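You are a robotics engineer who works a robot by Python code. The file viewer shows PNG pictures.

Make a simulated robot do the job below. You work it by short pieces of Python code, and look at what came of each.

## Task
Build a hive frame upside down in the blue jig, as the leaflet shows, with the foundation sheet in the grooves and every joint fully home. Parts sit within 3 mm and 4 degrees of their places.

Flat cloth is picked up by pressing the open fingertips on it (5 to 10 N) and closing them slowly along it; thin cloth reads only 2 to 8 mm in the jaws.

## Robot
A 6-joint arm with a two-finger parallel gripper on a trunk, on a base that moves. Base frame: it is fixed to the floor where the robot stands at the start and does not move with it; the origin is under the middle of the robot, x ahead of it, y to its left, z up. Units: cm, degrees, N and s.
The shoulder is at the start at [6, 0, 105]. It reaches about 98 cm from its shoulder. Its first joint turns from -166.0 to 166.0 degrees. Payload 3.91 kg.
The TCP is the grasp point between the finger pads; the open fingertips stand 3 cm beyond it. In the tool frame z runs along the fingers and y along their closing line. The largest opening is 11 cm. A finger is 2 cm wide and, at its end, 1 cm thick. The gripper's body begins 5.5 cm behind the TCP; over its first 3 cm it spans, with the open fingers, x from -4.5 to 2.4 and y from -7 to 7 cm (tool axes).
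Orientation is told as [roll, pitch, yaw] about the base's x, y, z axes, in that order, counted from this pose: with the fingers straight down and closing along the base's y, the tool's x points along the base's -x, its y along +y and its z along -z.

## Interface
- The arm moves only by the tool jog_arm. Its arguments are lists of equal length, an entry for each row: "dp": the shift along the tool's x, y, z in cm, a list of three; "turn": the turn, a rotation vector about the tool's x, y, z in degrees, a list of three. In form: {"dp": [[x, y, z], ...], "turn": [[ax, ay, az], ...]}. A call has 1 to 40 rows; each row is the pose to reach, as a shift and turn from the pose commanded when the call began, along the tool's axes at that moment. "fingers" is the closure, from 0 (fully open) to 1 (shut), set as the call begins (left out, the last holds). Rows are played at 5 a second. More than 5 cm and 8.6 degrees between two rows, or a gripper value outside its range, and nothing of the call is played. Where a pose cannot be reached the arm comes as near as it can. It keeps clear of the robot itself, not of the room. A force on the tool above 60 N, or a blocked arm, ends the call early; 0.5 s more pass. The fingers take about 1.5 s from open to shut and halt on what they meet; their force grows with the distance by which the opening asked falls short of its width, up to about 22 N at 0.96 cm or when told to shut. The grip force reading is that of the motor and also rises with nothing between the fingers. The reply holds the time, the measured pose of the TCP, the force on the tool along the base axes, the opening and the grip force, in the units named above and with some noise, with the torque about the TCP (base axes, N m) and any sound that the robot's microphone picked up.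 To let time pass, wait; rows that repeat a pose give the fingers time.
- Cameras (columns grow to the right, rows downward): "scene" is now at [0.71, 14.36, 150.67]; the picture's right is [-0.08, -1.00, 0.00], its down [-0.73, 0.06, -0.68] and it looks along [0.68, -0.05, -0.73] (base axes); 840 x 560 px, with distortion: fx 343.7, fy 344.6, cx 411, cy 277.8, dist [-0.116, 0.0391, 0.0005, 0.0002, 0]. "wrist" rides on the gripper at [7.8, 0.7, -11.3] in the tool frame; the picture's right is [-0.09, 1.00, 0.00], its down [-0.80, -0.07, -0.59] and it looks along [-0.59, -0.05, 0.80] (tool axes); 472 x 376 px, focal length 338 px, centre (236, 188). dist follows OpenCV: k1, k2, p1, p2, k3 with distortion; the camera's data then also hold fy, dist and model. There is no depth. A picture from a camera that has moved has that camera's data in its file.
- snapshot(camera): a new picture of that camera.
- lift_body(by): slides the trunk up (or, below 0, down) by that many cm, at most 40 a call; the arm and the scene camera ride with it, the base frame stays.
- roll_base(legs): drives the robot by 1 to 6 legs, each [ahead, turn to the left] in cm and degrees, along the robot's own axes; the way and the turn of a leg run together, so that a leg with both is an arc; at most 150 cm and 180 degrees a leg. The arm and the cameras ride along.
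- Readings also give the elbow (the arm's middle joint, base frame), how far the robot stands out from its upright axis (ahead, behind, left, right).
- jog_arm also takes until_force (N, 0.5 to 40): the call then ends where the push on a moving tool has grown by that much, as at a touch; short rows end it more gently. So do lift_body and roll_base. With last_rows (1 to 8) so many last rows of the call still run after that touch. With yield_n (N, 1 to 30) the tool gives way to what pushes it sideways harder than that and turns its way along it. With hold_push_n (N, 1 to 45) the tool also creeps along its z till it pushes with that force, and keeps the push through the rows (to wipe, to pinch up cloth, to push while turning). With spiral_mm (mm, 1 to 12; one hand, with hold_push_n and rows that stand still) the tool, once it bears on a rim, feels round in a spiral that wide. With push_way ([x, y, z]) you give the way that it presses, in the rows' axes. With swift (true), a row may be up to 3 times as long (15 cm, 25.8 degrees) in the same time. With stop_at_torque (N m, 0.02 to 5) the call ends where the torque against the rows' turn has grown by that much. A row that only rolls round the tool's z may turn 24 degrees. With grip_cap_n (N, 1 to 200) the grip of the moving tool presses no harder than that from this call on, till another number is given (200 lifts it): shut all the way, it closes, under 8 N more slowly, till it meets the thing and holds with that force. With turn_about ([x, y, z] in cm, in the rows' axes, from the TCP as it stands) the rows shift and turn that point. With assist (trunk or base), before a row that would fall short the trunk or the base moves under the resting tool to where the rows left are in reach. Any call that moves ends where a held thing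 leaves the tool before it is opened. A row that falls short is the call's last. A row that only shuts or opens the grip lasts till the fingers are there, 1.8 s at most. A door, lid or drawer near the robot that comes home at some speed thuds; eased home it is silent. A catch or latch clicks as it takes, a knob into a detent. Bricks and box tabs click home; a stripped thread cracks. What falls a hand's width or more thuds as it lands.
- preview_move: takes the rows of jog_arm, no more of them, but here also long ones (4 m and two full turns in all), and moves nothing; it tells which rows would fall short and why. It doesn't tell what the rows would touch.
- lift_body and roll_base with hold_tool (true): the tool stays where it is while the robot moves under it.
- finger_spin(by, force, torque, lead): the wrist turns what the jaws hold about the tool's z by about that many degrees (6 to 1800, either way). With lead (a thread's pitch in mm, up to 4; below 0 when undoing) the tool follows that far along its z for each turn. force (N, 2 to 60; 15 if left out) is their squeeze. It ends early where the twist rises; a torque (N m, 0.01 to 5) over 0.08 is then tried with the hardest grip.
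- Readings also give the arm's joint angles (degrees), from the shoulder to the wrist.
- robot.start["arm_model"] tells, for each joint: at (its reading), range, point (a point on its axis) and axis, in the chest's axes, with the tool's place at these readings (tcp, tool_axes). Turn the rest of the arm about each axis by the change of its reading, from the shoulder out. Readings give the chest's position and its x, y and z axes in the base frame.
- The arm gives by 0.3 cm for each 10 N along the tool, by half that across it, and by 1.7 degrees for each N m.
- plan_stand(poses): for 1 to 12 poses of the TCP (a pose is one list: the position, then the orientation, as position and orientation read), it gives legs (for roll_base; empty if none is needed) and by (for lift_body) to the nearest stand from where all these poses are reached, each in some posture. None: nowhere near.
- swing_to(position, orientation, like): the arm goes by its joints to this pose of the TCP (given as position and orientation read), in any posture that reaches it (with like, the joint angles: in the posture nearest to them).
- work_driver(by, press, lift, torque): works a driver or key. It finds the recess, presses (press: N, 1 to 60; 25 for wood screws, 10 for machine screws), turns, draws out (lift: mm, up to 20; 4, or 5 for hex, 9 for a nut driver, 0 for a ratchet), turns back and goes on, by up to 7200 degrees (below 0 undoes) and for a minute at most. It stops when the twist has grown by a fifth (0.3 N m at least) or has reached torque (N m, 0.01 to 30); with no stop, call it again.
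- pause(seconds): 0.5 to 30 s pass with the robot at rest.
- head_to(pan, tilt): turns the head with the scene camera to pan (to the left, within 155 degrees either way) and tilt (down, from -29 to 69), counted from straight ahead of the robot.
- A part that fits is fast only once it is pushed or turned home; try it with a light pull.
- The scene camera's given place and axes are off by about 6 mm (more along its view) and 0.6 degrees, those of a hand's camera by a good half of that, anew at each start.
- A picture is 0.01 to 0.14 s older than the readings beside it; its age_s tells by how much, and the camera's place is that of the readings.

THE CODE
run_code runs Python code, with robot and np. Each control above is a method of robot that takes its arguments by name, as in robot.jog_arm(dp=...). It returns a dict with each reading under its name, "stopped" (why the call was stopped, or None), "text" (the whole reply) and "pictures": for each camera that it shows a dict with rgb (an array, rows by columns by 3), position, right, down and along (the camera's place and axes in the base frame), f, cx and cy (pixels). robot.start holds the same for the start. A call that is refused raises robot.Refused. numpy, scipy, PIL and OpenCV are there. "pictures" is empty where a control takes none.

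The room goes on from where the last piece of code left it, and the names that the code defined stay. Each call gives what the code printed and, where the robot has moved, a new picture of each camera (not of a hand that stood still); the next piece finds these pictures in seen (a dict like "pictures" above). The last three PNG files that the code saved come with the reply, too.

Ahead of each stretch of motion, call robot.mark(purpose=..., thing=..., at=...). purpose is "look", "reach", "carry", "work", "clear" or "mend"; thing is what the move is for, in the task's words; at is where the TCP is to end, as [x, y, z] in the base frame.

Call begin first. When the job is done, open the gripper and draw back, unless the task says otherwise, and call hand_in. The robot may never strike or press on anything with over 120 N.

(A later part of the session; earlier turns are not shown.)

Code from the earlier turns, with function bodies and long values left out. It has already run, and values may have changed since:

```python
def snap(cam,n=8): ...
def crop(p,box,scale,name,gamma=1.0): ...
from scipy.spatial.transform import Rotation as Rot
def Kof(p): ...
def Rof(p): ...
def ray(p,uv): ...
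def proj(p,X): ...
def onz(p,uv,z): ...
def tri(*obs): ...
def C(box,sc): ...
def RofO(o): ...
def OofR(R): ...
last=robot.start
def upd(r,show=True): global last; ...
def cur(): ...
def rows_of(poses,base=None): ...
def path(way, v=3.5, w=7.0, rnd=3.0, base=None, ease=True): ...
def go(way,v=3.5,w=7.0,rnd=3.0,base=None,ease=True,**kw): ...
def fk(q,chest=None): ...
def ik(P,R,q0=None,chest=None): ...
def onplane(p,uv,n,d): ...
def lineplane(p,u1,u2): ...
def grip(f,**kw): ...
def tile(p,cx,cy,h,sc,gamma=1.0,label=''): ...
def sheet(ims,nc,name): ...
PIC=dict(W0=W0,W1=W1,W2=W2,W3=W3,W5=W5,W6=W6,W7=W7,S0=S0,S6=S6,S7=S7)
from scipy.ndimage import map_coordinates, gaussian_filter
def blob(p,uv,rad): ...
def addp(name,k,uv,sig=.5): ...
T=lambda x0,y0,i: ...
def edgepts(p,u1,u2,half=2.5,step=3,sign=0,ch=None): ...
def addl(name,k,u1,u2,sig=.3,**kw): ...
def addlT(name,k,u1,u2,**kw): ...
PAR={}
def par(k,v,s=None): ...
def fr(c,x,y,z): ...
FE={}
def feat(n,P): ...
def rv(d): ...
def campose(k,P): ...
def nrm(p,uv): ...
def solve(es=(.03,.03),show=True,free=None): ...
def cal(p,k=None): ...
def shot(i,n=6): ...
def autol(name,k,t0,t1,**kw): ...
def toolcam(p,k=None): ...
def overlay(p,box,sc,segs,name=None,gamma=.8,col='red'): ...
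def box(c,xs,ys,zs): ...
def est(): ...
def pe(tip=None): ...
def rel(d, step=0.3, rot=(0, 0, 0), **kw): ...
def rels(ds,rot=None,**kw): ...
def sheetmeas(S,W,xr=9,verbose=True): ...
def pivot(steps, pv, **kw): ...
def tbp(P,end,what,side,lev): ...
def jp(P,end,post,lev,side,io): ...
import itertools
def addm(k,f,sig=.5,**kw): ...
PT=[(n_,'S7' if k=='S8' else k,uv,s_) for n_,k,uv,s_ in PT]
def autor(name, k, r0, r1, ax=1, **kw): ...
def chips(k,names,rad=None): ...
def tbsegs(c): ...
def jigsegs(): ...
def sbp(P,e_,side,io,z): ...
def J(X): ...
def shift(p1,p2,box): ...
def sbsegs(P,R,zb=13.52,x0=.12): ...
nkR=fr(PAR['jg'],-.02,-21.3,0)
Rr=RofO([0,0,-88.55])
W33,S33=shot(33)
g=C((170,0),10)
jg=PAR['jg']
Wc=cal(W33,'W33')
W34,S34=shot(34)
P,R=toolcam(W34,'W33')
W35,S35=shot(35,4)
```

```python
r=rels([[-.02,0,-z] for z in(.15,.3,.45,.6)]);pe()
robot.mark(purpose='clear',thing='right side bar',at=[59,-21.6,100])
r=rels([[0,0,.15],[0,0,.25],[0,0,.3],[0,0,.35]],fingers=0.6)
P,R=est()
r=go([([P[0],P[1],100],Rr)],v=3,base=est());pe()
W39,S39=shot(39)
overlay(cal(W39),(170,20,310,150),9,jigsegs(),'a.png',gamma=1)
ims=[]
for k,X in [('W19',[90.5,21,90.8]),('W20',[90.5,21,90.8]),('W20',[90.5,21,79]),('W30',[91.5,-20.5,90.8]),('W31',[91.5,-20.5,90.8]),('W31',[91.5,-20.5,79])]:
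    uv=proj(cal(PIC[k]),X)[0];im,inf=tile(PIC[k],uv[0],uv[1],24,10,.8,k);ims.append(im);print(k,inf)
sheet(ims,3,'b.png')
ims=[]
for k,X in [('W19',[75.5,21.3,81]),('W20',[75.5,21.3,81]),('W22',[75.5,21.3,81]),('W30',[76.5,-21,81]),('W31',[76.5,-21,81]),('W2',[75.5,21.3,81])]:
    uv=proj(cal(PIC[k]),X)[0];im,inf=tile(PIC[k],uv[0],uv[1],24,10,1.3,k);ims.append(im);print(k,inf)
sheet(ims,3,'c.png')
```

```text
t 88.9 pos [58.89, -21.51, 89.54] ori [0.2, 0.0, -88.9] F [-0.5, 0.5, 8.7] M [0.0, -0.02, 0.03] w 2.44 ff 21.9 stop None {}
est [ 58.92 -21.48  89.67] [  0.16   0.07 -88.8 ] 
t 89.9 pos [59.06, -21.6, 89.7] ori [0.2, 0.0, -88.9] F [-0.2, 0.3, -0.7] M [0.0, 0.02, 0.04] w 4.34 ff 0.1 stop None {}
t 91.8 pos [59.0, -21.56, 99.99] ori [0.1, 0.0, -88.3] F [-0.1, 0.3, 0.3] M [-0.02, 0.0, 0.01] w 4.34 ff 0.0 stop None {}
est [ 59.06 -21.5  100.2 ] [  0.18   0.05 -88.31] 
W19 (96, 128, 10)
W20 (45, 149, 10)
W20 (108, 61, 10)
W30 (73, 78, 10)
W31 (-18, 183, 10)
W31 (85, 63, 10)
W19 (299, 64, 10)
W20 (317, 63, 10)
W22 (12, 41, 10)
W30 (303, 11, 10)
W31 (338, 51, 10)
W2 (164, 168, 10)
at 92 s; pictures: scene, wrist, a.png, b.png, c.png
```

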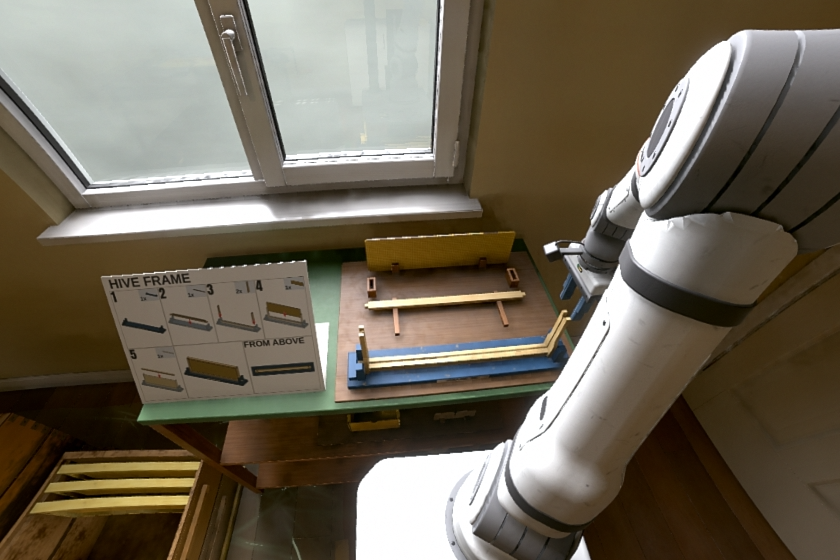

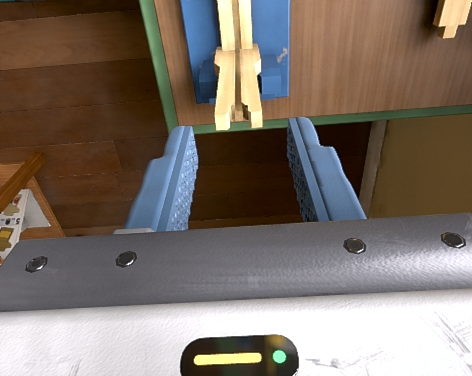

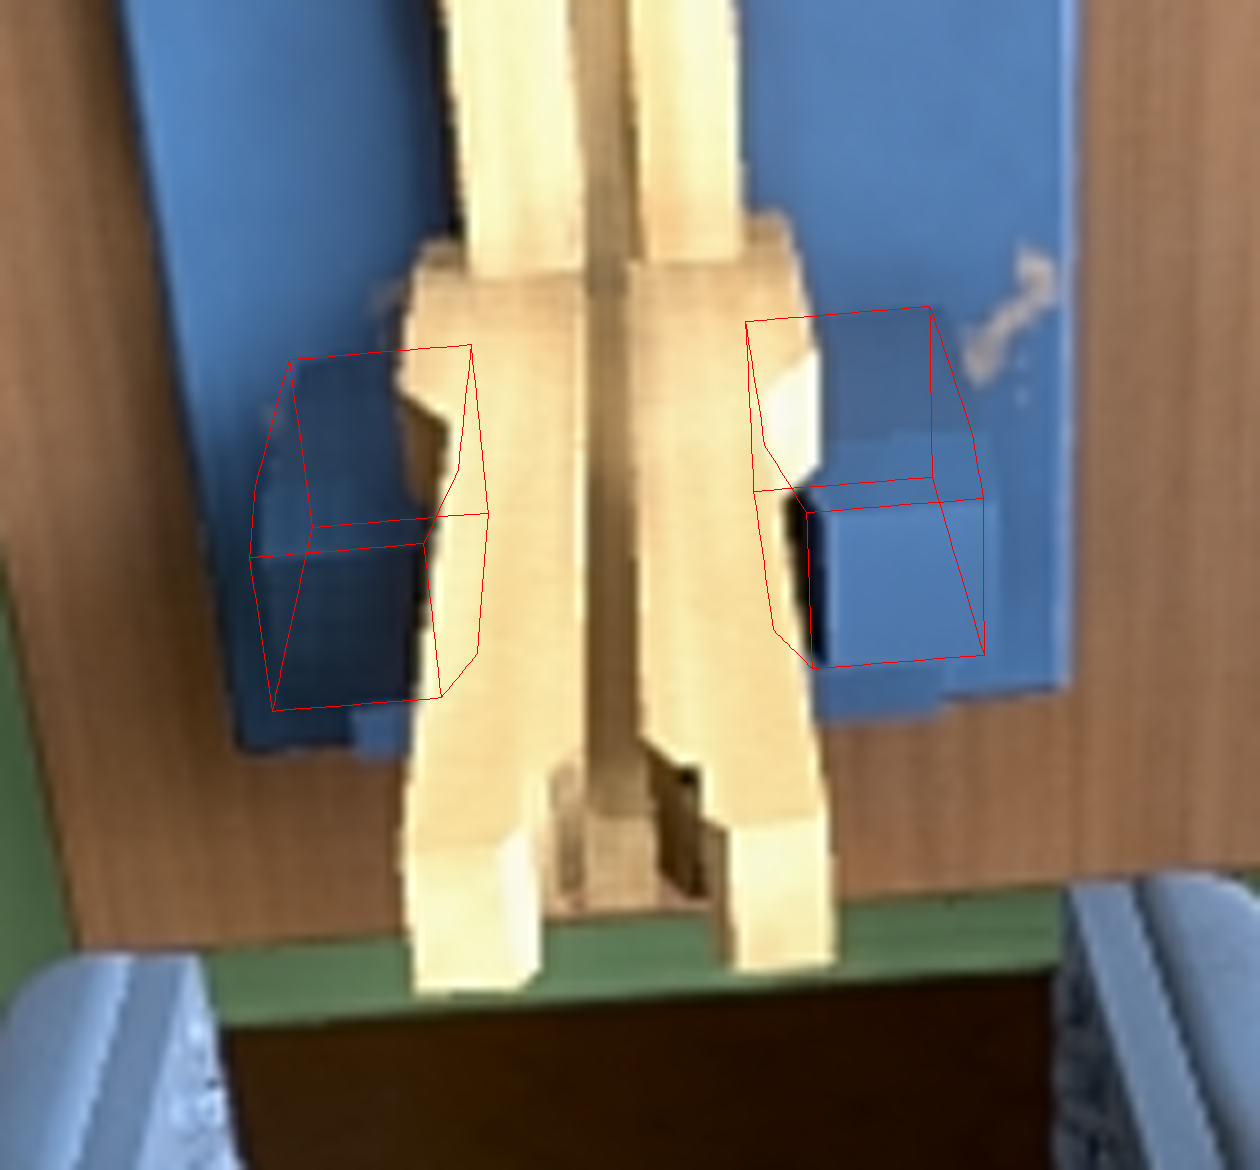

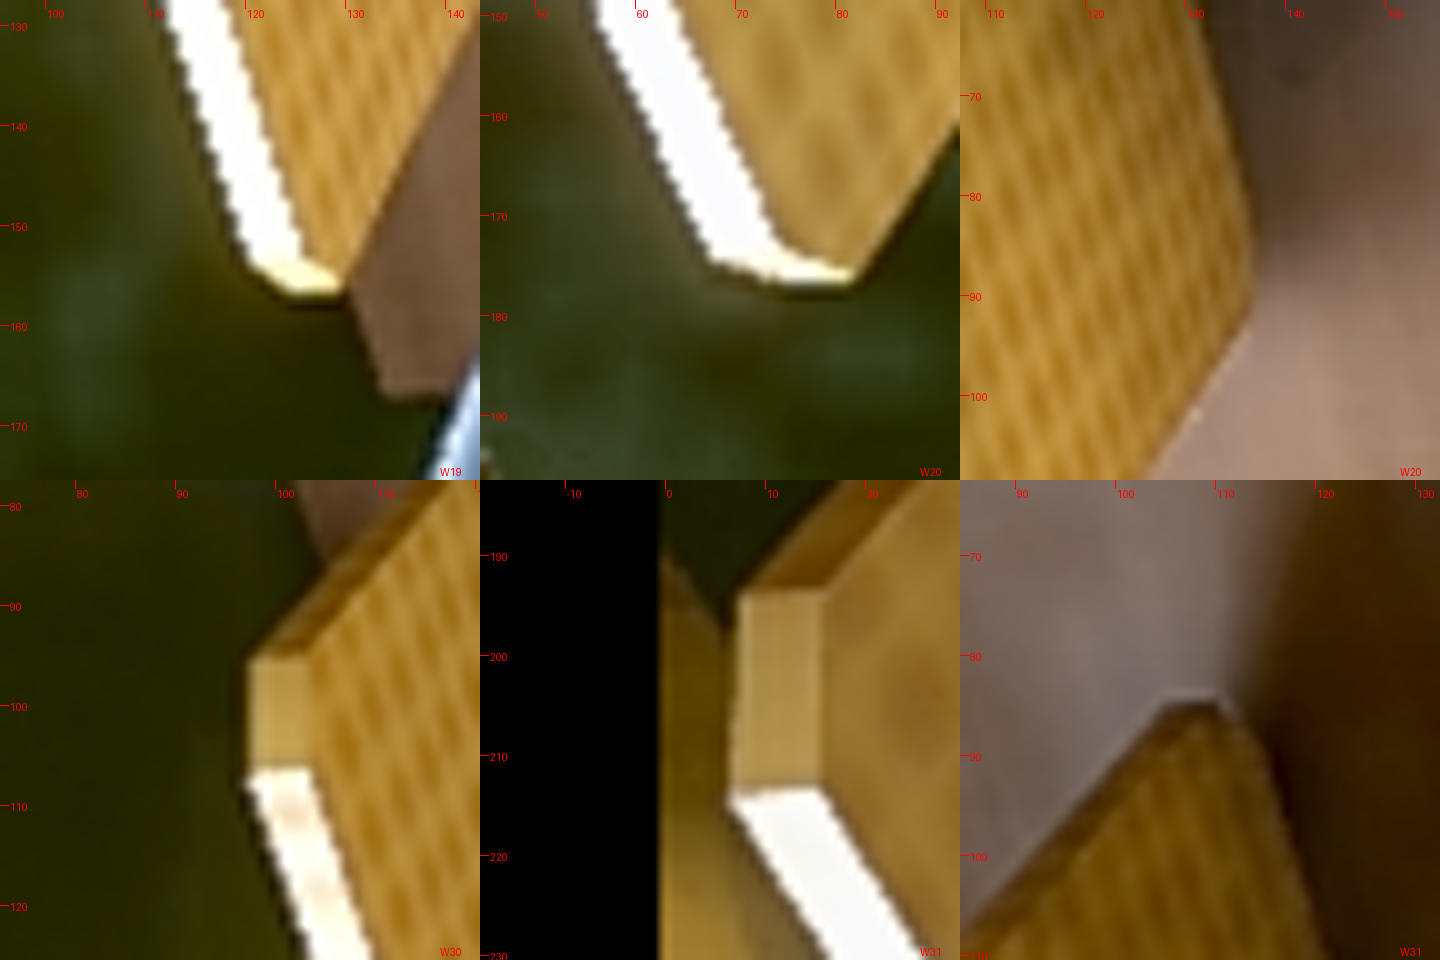

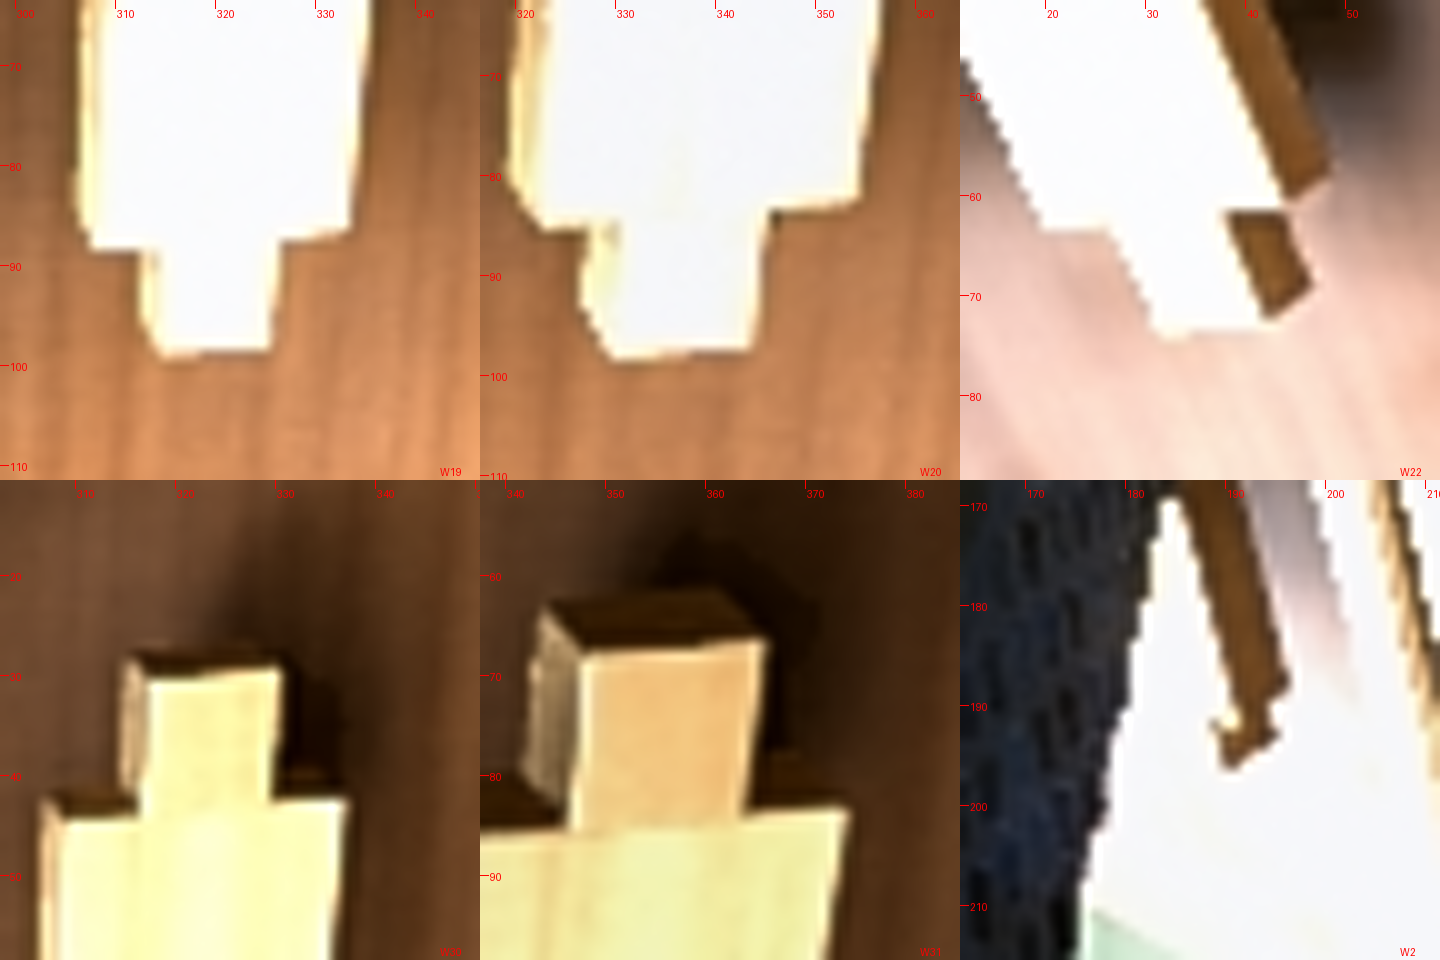

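```python
par('sh',[91,.3,1.4,0]);par('shd',[21.1,12,.6])
def shp(P,e_,w_,f=-1):
    s_=P['sh'];L,H,c_=P['shd'];sy=1 if e_=='L' else -1;y,z=dict(t=(L-c_,H),u=(L,H-c_),l=(L,c_),b=(L-c_,0))[w_]
    return np.r_[s_[:2],P['bd'][2]]+rv([0,0,s_[2]])@rv([0,s_[3],0])@np.array([.15*f,sy*y,z])
for e_,w_ in itertools.product('LR','tulb'): FE['sh'+e_+w_]=lambda P,a_=(e_,w_):shp(P,*a_)
addm('W19',T(96,128,0),shLt=(306,256),shLu=(349,290));addm('W20',T(45,149,1),shLt=(780,245),shLu=(860,278));addm('W20',T(108,61,2),sig=.8,shLl=(1252,322),shLb=(1256,238))
addm('W30',T(73,78,3),shRu=(310,652),shRt=(310,766));addm('W31',T(-18,183,4),shRu=(826,586),shRt=(823,786));addm('W31',T(85,63,5),sig=.8,shRl=(1218,697),shRb=(1264,755))
par('bb',[76,0,81,1.4]);par('bbd',[1.1,20.8,21.8,1,.45])
def bbp(P,end,what,side,lev):
    hw,Ls,Le,h,tw=P['bbd'];sy=1 if end=='L' else -1;sx=1 if side=='b' else -1
    return fr(P['bb'],sx*(hw if what=='s' else tw),sy*(Ls if what=='s' else Le),-h if lev=='b' else 0)
for a_ in itertools.product('LR','se','fb','tb'): FE['bb%s%s%s%s'%a_]=lambda P,a_=a_:bbp(P,*a_)
for s_,l_ in itertools.product('fb','tb'): FE['bb_'+s_+l_]=lambda P,s_=s_,l_=l_:(bbp(P,'R','s',s_,l_),bbp(P,'L','s',s_,l_))
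addm('W19',T(299,64,0),bbLsft=(351,231),bbLsbt=(93,253),bbLeft=(271,348),bbLebt=(162,358))
addm('W20',T(317,63,1),bbLsft=(858,202),bbLsbt=(543,233),bbLeft=(753,348),bbLebt=(612,362),bbLebb=(578,298))
addm('W22',T(12,41,2),bbLeft=(1270,324),bbLefb=(1316,285),bbLebt=(1162,338),bbLsfb=(1333,173),bbLsbt=(1043,232))
addm('W30',T(303,11,3),bbReft=(281,668),bbRebt=(150,680),bbRsft=(347,799),bbRsbt=(66,821))
addm('W31',T(338,51,4),bbReft=(768,638),bbRebt=(582,654),bbRebb=(541,602),bbRsft=(850,807))
addm('W2',T(164,168,5),bbLeft=(1226,772),bbLefb=(1281,735))
g=C((170,20),9)
addm('W39',g,pRB_tbi=(996,497),pRB_tfi=(827,511),pRB_bbi=(941,307),pRF_bfi=(298,358),jgBR=(1073,689))
addl('bdR','W39',(320,113),(465,104));addl('bdF','W39',(155,3),(177,120))
solve((.06,.06),show=['dW','sh','shd','bb','bbd','jg','eW39'])
for n_,k,r0,r1 in [('bb_bt','W14',3,190),('bb_ft','W14',3,150),('bb_fb','W14',3,150),('bb_ft','W8',3,160),('bb_ft','W7',3,170),('bb_bt','W6',3,180),('bb_ft','W6',3,180)]: autor(n_,k,r0,r1,half=1.8,sig=.4)
solve((.06,.06),show=['dW','sh','shd','bb','bbd','jg','eW39'])
print([J(onz(cal(W39,'W39'),g(*u),PAR['jg'][2]+PAR['sd'][0])) for u in[(404,853),(830,818),(836,962),(416,998)]])
def sbj(y,x=0): return box(PAR['jg'],(x-1.25,x+1.25),(y-.475,y+.475),(6,PAR['sd'][0]))
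sheet([overlay(cal(S39,'S7'),(345,318,385,378),15,sbj(21.35)),overlay(cal(S39,'S7'),(538,303,578,363),15,sbj(-21.35))],2,'a.png')
```

```text
check bdR W39 [0.12 1.96] [-0.01 -0.09] (np.float64(0.09971043483647005), np.float64(0.9583333333333334))
cost 134.6 n 731
dW [-0.246, 0.141, -0.125, 0.051, 0.2, -0.181] +- [0.04 0.05 0.06 0.05 0.06 0.05]
jg [58.494, -0.286, 80.453, 1.414, 4.41] +- [0.03 0.03 0.06 0.06 0.02]
sh [90.928, 0.371, 1.428, -0.026] +- [0.05 0.05 0.09 0.21]
shd [21.123, 12.008, 0.5] +- [0.03 0.06 0.01]
bb [76.353, 0.28, 81.047, 1.43] +- [0.04 0.05 0.07 0.08]
bbd [1.08, 20.769, 21.744, 1.023, 0.491] +- [0.01 0.03 0.03 0.05 0.01]
eW39 [-0.053, -0.015, 0.035, 0.009, -0.036, -0.0] +- [0.05 0.05 0.06 0.06 0.06 0.05]
  res jgBR W39 [-1.33 -0.08]
  res jgB W5 [-0.15 -0.79]
  res sL_bi W19 [1.25 0.42]
cost 136.3 n 745
dW [-0.249, 0.14, -0.123, 0.05, 0.205, -0.179] +- [0.04 0.05 0.06 0.05 0.05 0.05]
jg [58.496, -0.286, 80.452, 1.411, 4.41] +- [0.03 0.03 0.06 0.06 0.02]
sh [90.926, 0.371, 1.422, -0.018] +- [0.05 0.05 0.08 0.21]
shd [21.123, 12.007, 0.5] +- [0.03 0.06 0.01]
bb [76.354, 0.28, 81.05, 1.42] +- [0.03 0.05 0.06 0.07]
bbd [1.088, 20.768, 21.743, 1.017, 0.491] +- [0.01 0.03 0.03 0.04 0.01]
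eW39 [-0.052, -0.015, 0.035, 0.009, -0.036, -0.0] +- [0.05 0.05 0.06 0.06 0.06 0.05]
  res jgBR W39 [-1.34 -0.08]
  res jgB W5 [-0.14 -0.79]
  res sL_bi W19 [1.25 0.42]
[array([ -1.35, -20.79,  14.48]), array([  1.18, -20.77,  14.48]), array([  1.18, -21.7 ,  14.48]), array([ -1.38, -21.74,  14.48])]
at 92 s; pictures: a.png
```

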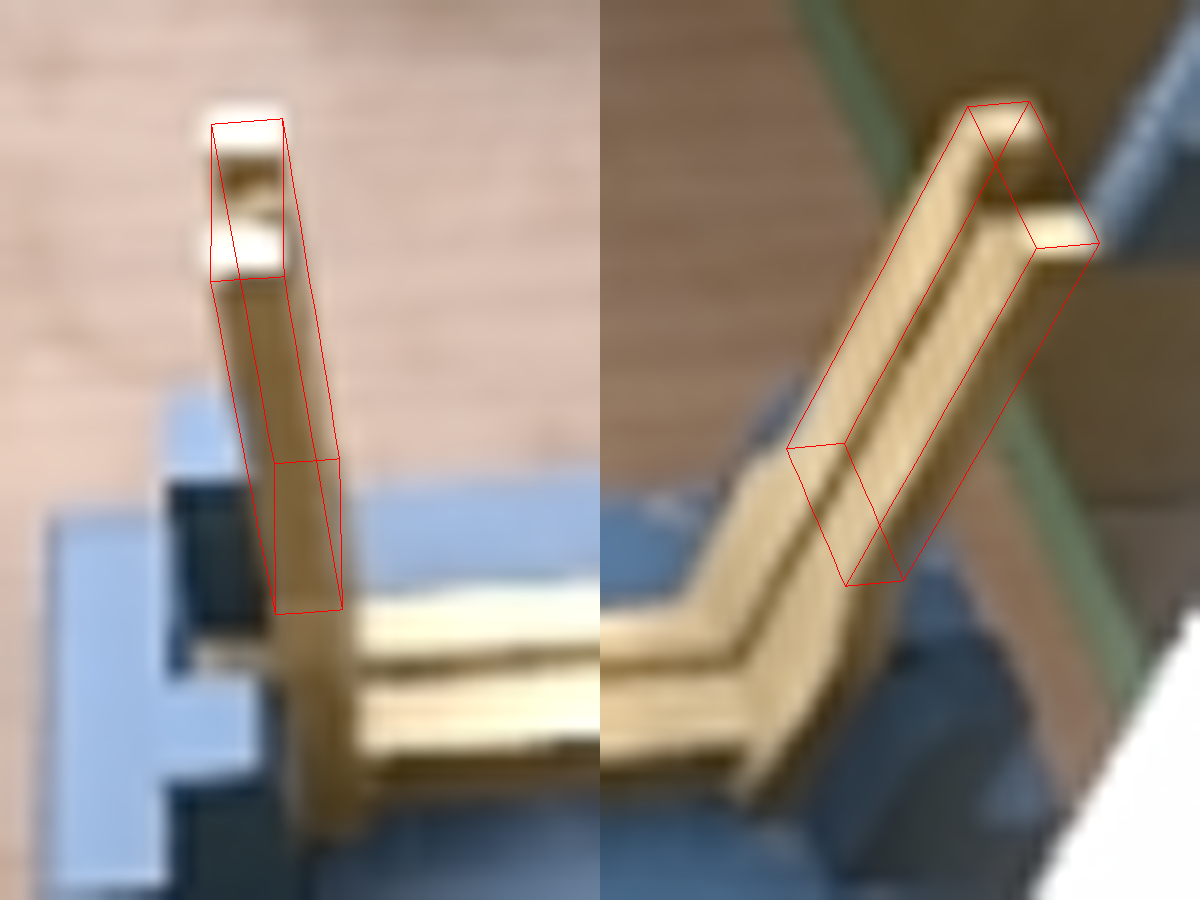

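```python
PT=[x for x in PT if not(x[0]=='jgBR')]
sh=PAR['sh'];Rr=RofO([0,0,-88.6]);G=[sh[0],sh[1],89.3]
robot.mark(purpose='reach',thing='foundation sheet',at=G)
r=go([([sh[0]-1,sh[1]-.5,99.5],Rr),([sh[0],sh[1],95.2],Rr)],v=3.6,rnd=2.5,base=est());pe()
W40,S40=shot(40)
rk=PAR['rk'];sg=[]
for y in(rk[1],-rk[1]):
    for s_ in(-1,1): sg+=box(PAR['bd'],(rk[0]+s_*.22,rk[0]+s_*1.42),(y-1,y+1),(0,rk[2]))
overlay(cal(W40),(100,0,400,240),5,sg+[[shp(PAR,'L','t',f),shp(PAR,'R','t',f)] for f in(-1,1)]+[FE['bdB'](PAR)],'a.png',gamma=1);0
```

```text
t 95.1 pos [90.84, 0.28, 95.1] ori [-0.2, -0.1, -88.9] F [-0.6, 0.4, 0.1] M [0.0, 0.01, -0.02] w 4.34 ff 0.0 stop None {}
est [90.9   0.27 95.03] [ -0.2   -0.08 -88.79]
at 95 s; pictures: scene, wrist, a.png
```

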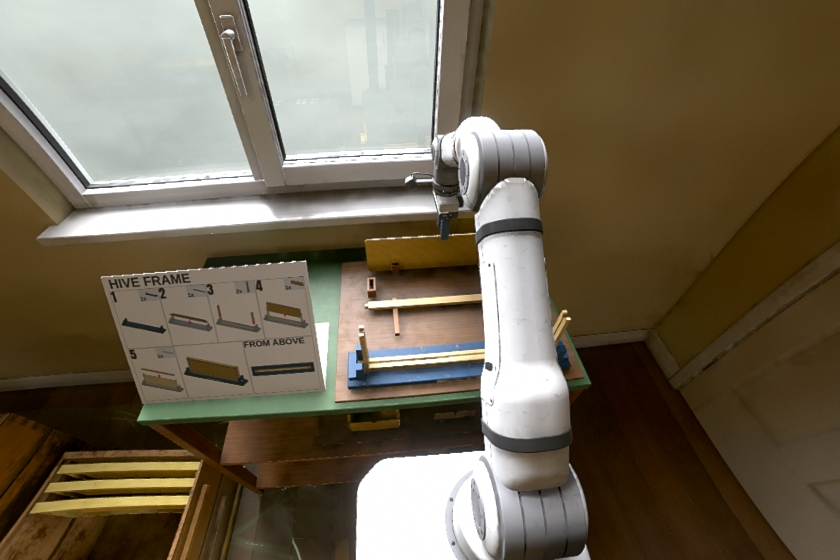

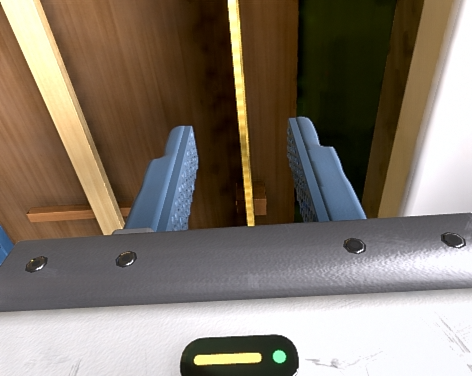

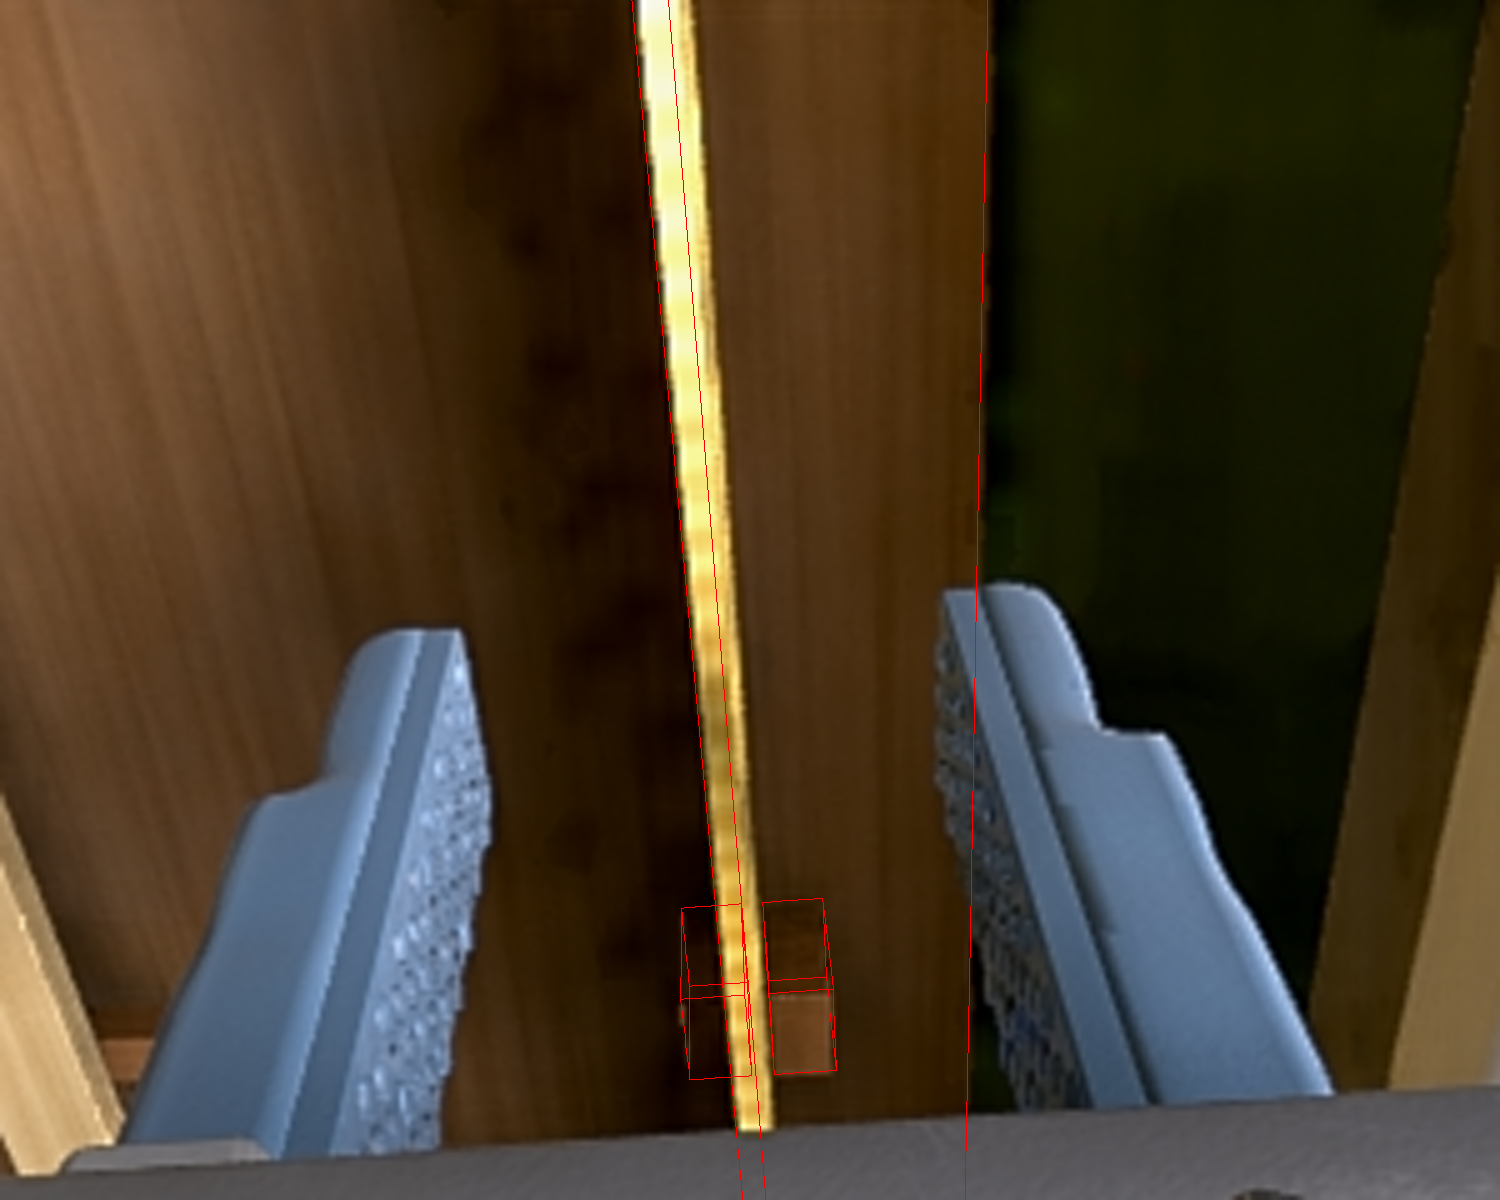

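```python
G=[90.97,.37,89.3]
r=go([(G,Rr)],v=1.8,base=est(),fingers=.8);pe();E1=est()
W41,S41=shot(41,4)
r=grip(1.0);pe();E2=est()
W42,S42=shot(42,4)
Pg=(E1[0]+E2[0])/2;Rg_=Rot.from_matrix([E1[1],E2[1]]).mean().as_matrix()
shT=Rg_.T@(np.array([Pg[0],PAR['sh'][1],PAR['bd'][2]])-Pg);shT[1]=0;print('sheet bottom middle in tool',shT,OofR(Rg_))
jg=PAR['jg'];Rs=RofO([0,OofR(Rg_)[1],-90+jg[3]])
tg=fr(jg,0,0,14.48+1.0)-Rs@shT;print(tg)
robot.mark(purpose='carry',thing='foundation sheet',at=tg.tolist())
if r['width']>.15:
    r=go([(Pg+[0,0,5.5],Rg_),([80,.2,102],Rs),(tg+[3,0,1.5],Rs),(tg+[0,0,1.8],Rs),(tg,Rs)],v=2.8,rnd=1.5,base=est());pe(shT)
W43,S43=shot(43)
def shsegs(P,R):
    L,H,c_=PAR['shd'];pts=[(L-c_,0),(L,c_),(L,H-c_),(L-c_,H)];pts+=[(-y,z) for y,z in pts[::-1]]
    M=R@Rg_.T@rv([0,0,OofR(Rg_)[2]+90]);o=P+R@shT
    return [[o+M@[-.15,*pts[i]],o+M@[-.15,*pts[i-1]]] for i in range(8)]
sheet([overlay(cal(S43,'S7'),(335,255,395,345),12,s_) for s_ in(shsegs(*est())+sbj(21.33),[])],2,'a.png')
overlay(cal(W43),(140,0,340,130),7,tbsegs(jg)+[FE['jgF'](PAR),FE['jgB'](PAR)],'b.png',gamma=1);0
```

```text
t 96.6 pos [90.96, 0.3, 89.17] ori [-0.2, -0.1, -88.9] F [-0.1, -0.2, 0.6] M [-0.04, 0.01, -0.02] w 2.15 ff 0.1 stop None {}
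est [91.    0.35 89.09] [ -0.18  -0.07 -88.84] 
t 97.4 pos [91.01, 0.34, 89.14] ori [-0.2, -0.1, -88.8] F [0.1, -0.9, 0.1] M [-0.03, -0.01, 0.02] w 0.28 ff 22.2 stop None {'mean force': [0.05, -0.06, 0.2]}
est [91.01  0.42 89.25] [ -0.26  -0.13 -88.71] 
sheet bottom middle in tool [ 0.    0.   10.37] [ -0.22  -0.1  -88.77]
[ 58.5   -0.27 106.3 ]
t 101.5 pos [58.33, -0.59, 106.03] ori [-0.1, -0.2, -88.3] F [-0.2, 0.2, -1.1] M [0.02, -0.04, 0.0] w 0.27 ff 21.3 stop None {}
est [ 58.41  -0.49 106.12] [  0.03  -0.2  -88.27] [58.41 -0.52 95.75]
at 101 s; pictures: scene, wrist, a.png, b.png
```

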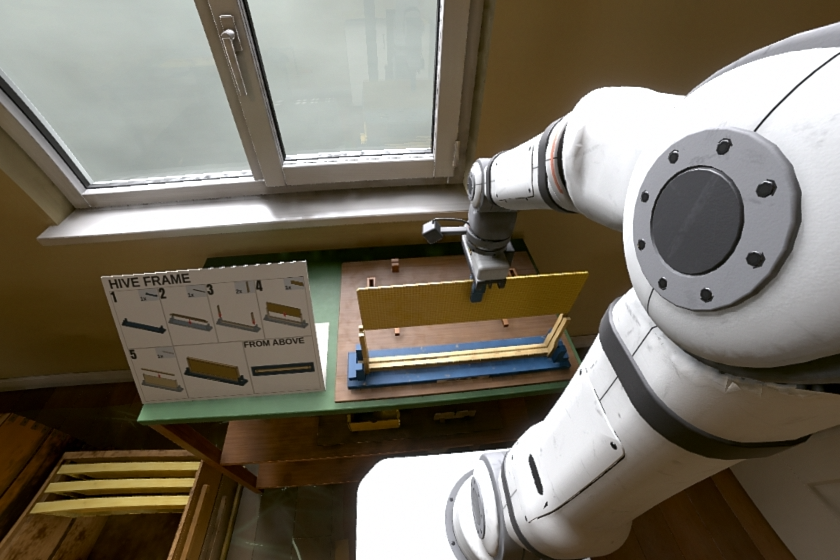

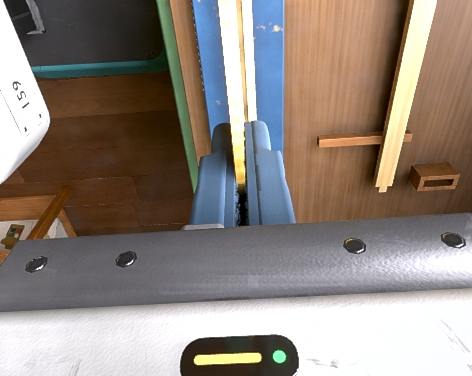

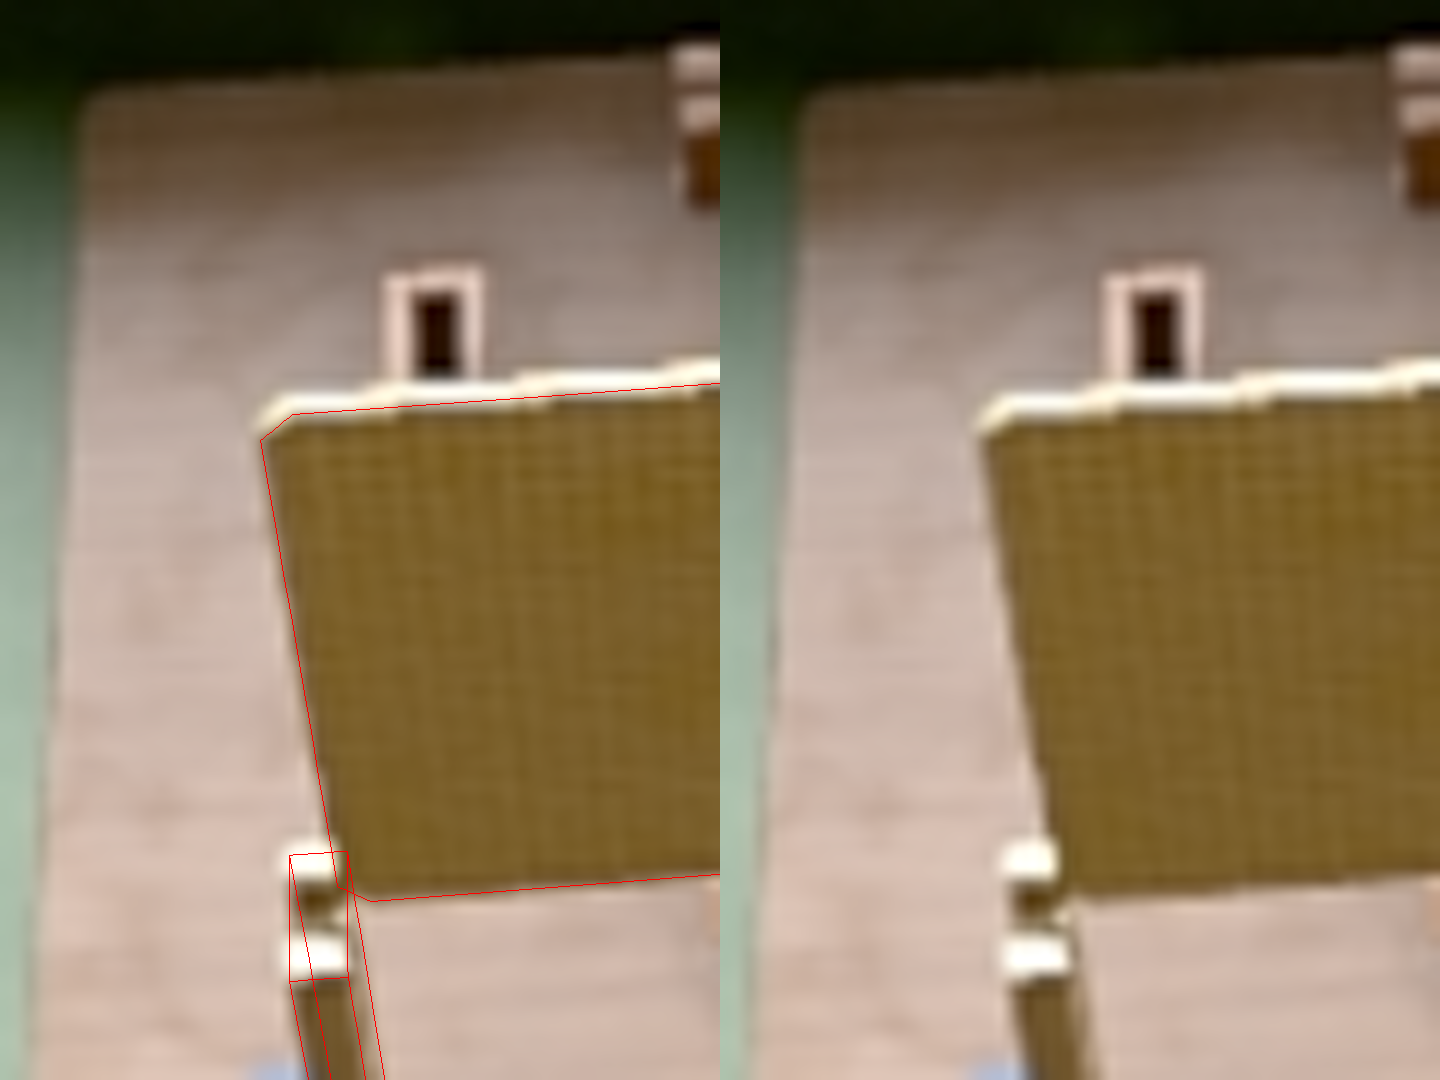

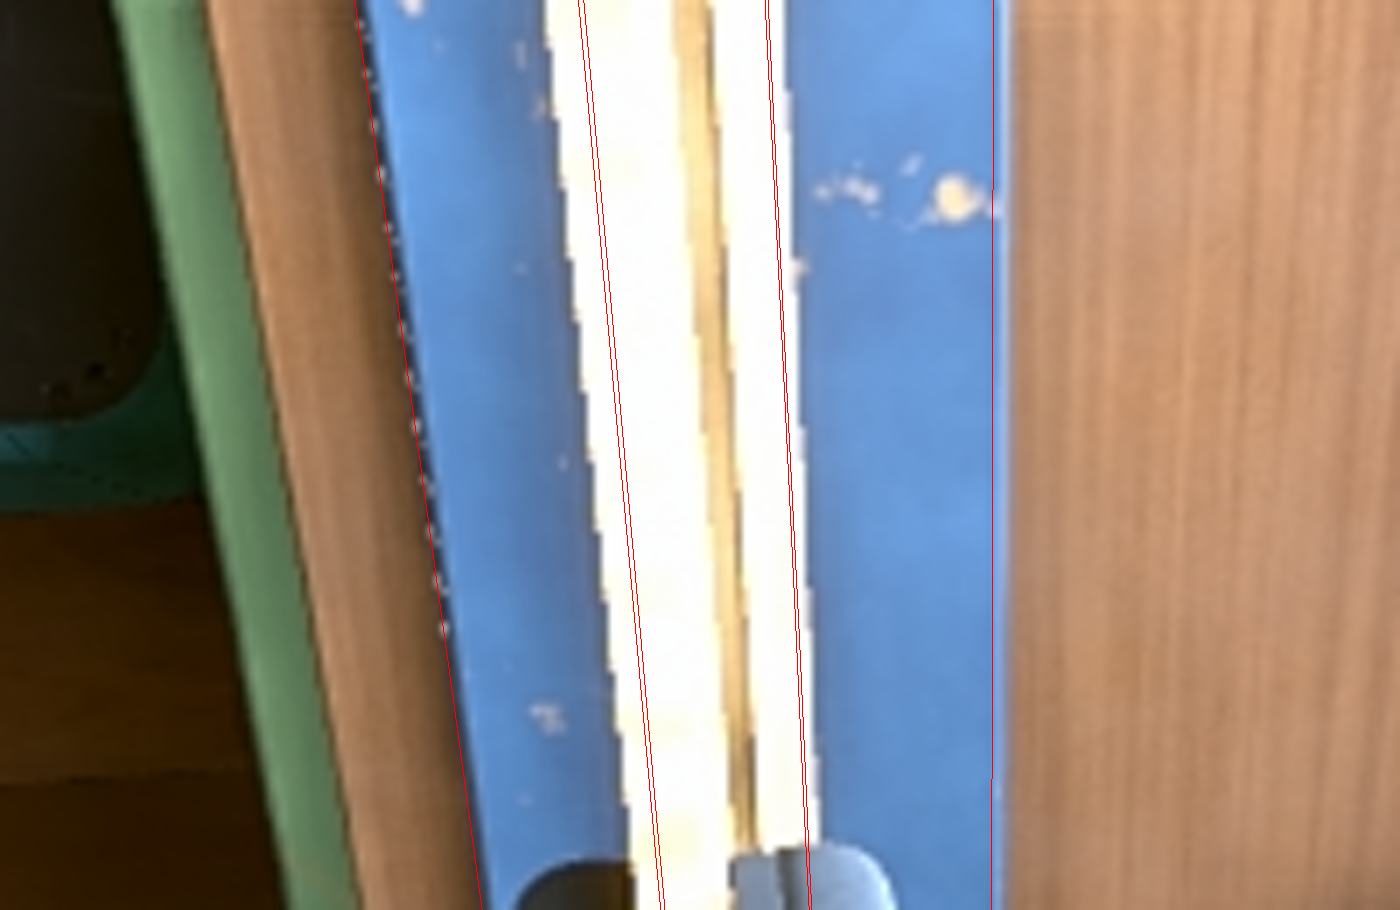

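```python
print(last['joint angles'],last['elbow'],last['chest position'],S43['position'],S39['position'])
def pnp(k,show=False):
    solve((.07,.07),show=['e'+k],free=['e'+k]) if 'e'+k in PAR else (par('e'+k,np.zeros(6)),solve((.07,.07),show=['e'+k],free=['e'+k]))
gg=C((140,0),7);addp('c4','W43',gg(955,199),.5)
autor('jgB','W43',3,140,half=3,ch=[-1,0,1],sign=-1);autor('bdF','W43',3,130,half=3);autor('bb_bt','W43',3,170,half=2.5,sig=.4)
pnp('W43');P,R=toolcam(W43,'W43');print(J(P+R@shT),OofR(R))
sheet([overlay(cal(S43,'S7'),(540,262,600,342),12,s_) for s_ in(shsegs(P,R)+sbj(-21.3,-.05),[])],2,'a.png')
Sc=cal(S43,'S7');sg_=shsegs(P,R)
for n_,i in(('left',2),('right',6),('bottom',0)):
    a_,b_=np.array(sg_[i]);uv=proj(Sc,[a_+(b_-a_)*t for t in((.12,.85) if i else(.06,.94))]);e=edgepts(S43,uv[0],uv[1],half=2,step=1.5)
    print(n_,[J(onplane(Sc,u,R[:,1],R[:,1]@a_)) for u in e[:2]],e[2:])
im,inf=tile(W43,386,183,24,20);im.save('b.png');print(inf,proj(cal(W43,'W43'),[FE[k](PAR) for k in('bbReft','bbRebt','bbRsbt')]))
```

```text
[0.8, -3.6, 0.0, 129.4, -0.2, 54.2, 87.6] [26.05, 0.15, 145.15] [18.98, -0.06, 104.96] [ 19.59  14.36 150.67] [ 19.59  14.37 150.67]
none jgB W43
check bb_bt W43 [1.98 0.48] [1.44 0.35] (np.float64(0.05217538572265148), np.float64(1.0))
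cost 131.8 n 753
eW43 [-0.094, 0.014, 0.064, -0.024, -0.073, -0.021] +- [0.05 0.05 0.05 0.06 0.07 0.06]
  res jgB W5 [-0.14 -0.79]
  res sL_bi W19 [1.25 0.42]
[-0.16 -0.22 15.32] [  0.02  -0.21 -88.28]
left [array([-0.47, 20.94, 25.47]), array([-0.47, 20.91, 17.48])] (np.float64(0.05371346876533544), np.float64(1.0))
right [array([ -0.19, -21.34,  17.18]), array([ -0.2 , -21.3 ,  25.21])] (np.float64(0.12107508330988405), np.float64(1.0))
bottom [array([-0.4 , 17.93, 15.26]), array([ -0.21, -18.42,  15.2 ])] (np.float64(0.1241720409094328), np.float64(0.9576271186440678))
(362, 159, 20) [[378.27 191.76]
 [385.6  191.3 ]
 [391.47 185.25]]
at 101 s; pictures: a.png, b.png
```

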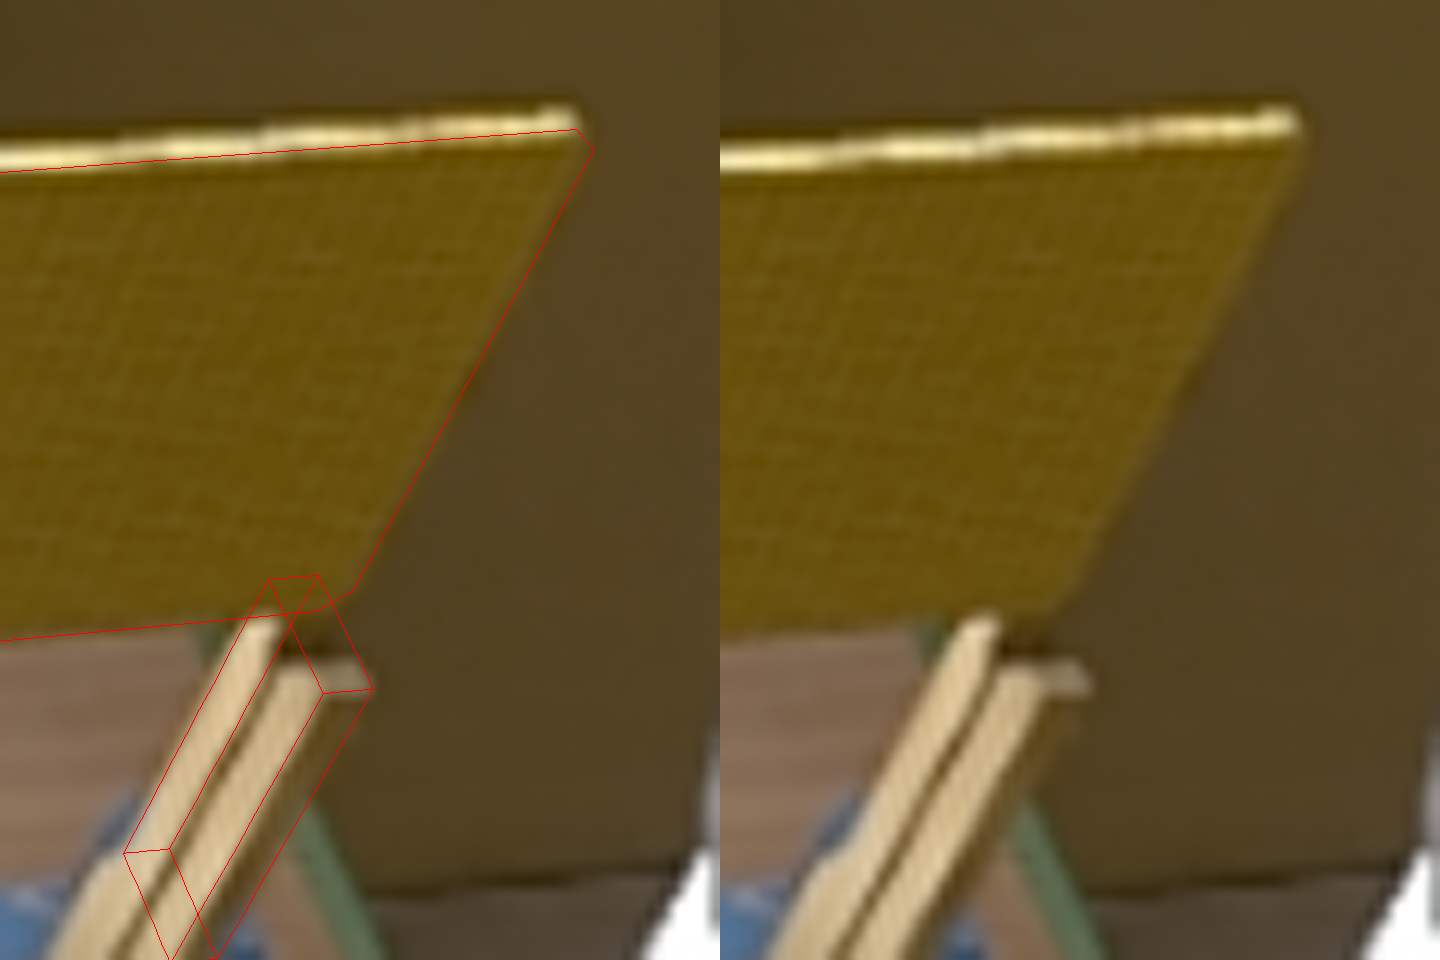

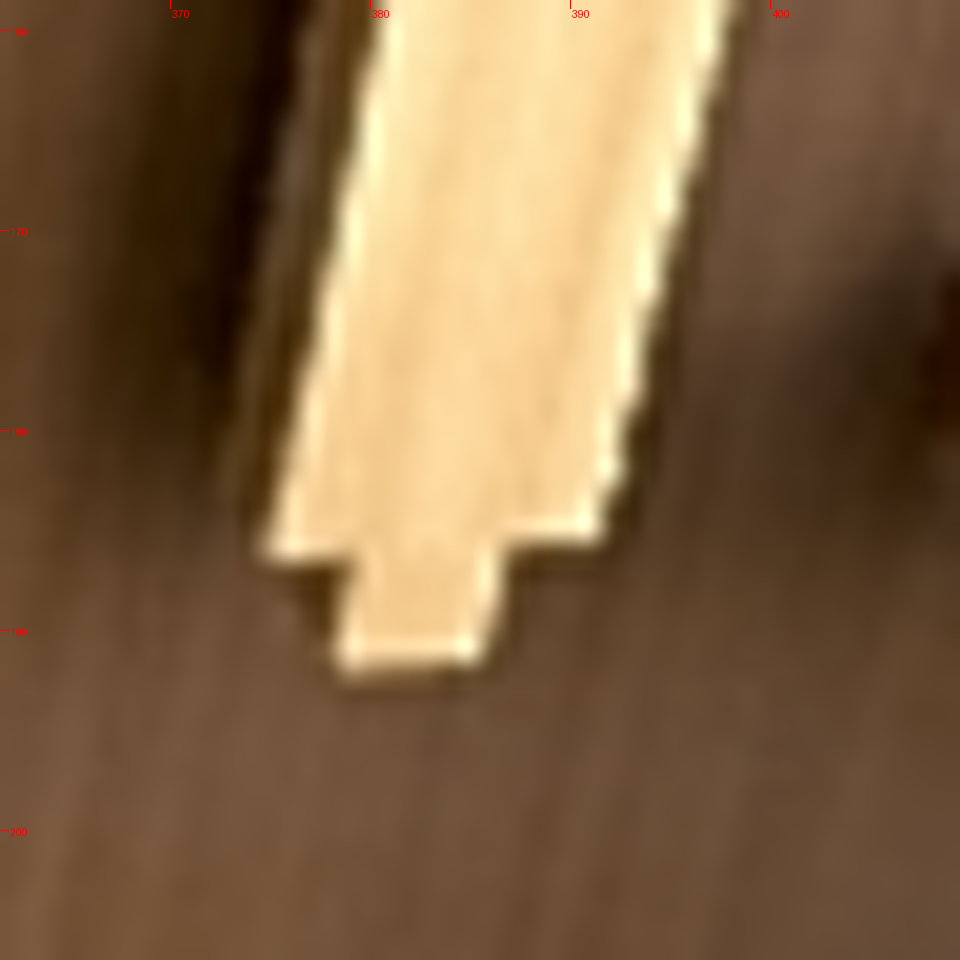

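```python
robot.mark(purpose='carry',thing='foundation sheet',at=[58.5,-.27,92])
r=rels([[.07,.12,-.15],[.12,.24,-.4],[.12,.24,-.7],[.12,.24,-1.0],[.12,.24,-1.3],[.12,.24,-1.6]],rot=[0,0,-.3],until_force=2.5);pe(shT)
def locate(i,bbar=True):
    W,S=shot(i);k='W%s'%i
    uv=proj(cal(W),FE['c4'](PAR))[0];a_=W['rgbf'][...,0];x0,y0=int(uv[0])-5,int(uv[1])-5
    sm=gaussian_filter(a_,1.8)[y0:y0+11,x0:x0+11];w_=np.clip(sm-(sm.max()-.3*(sm.max()-sm.min())),0,None);yy,xx=np.mgrid[:11,:11]
    addp('c4',k,(x0+(w_*xx).sum()/w_.sum(),y0+(w_*yy).sum()/w_.sum()),.5)
    autor('bdF',k,3,130,half=3)
    if bbar: autor('bb_bt',k,60,170,half=3.5,sig=.4)
    par('e'+k,np.zeros(6));solve((.07,.07),show=False,free=['e'+k]);print('e',PAR['e'+k])
    return W,S,toolcam(W,k)
def shcheck(S,P,R,name='a.png',h=(.35,.9)):
    Sc=cal(S,'S7');sg_=shsegs(P,R);print('bottom middle',J(P+R@shT),OofR(R))
    for n_,i,ts in(('left',2,(1-h[1],1-h[0])),('right',6,h),('bottom',0,(.06,.94))):
        a_,b_=np.array(sg_[i]);uv=proj(Sc,[a_+(b_-a_)*t for t in ts]);e=edgepts(S,uv[0],uv[1],half=2,step=1.5)
        if e: print(n_,[J(onplane(Sc,u,R[:,1],R[:,1]@a_)) for u in e[:2]],np.round(e[2:],2))
    sheet([overlay(Sc,b_,10,s_) for s_ in(sg_,[]) for b_ in((340,310,410,375),(525,300,595,365))],2,name)
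W44,S44,(P,R)=locate(44);shcheck(S44,P,R)
```

```text
t 103.0 pos [58.58, -0.27, 104.38] ori [-0.1, -0.2, -88.9] F [-0.7, -0.1, -1.4] M [-0.02, 0.0, -0.02] w 0.27 ff 21.8 stop None {}
est [ 58.52  -0.14 104.4 ] [ -0.02  -0.22 -88.78] [58.52 -0.18 94.03]
cost 133.8 n 765
e [ 0.03  0.1   0.04 -0.06  0.01  0.02]
bottom middle [ 0.03  0.06 13.63] [  0.03  -0.29 -88.74]
left [array([-0.12, 21.14, 23.98]), array([-0.12, 21.14, 17.96])] [0.04 1.  ]
right [array([ -0.18, -21.08,  18.02]), array([ -0.19, -21.01,  24.09])] [0.07 1.  ]
bottom [array([-0.08, 18.21, 13.61]), array([ -0.17, -18.11,  13.62])] [0.13 0.92]
at 103 s; pictures: scene, wrist, a.png
```

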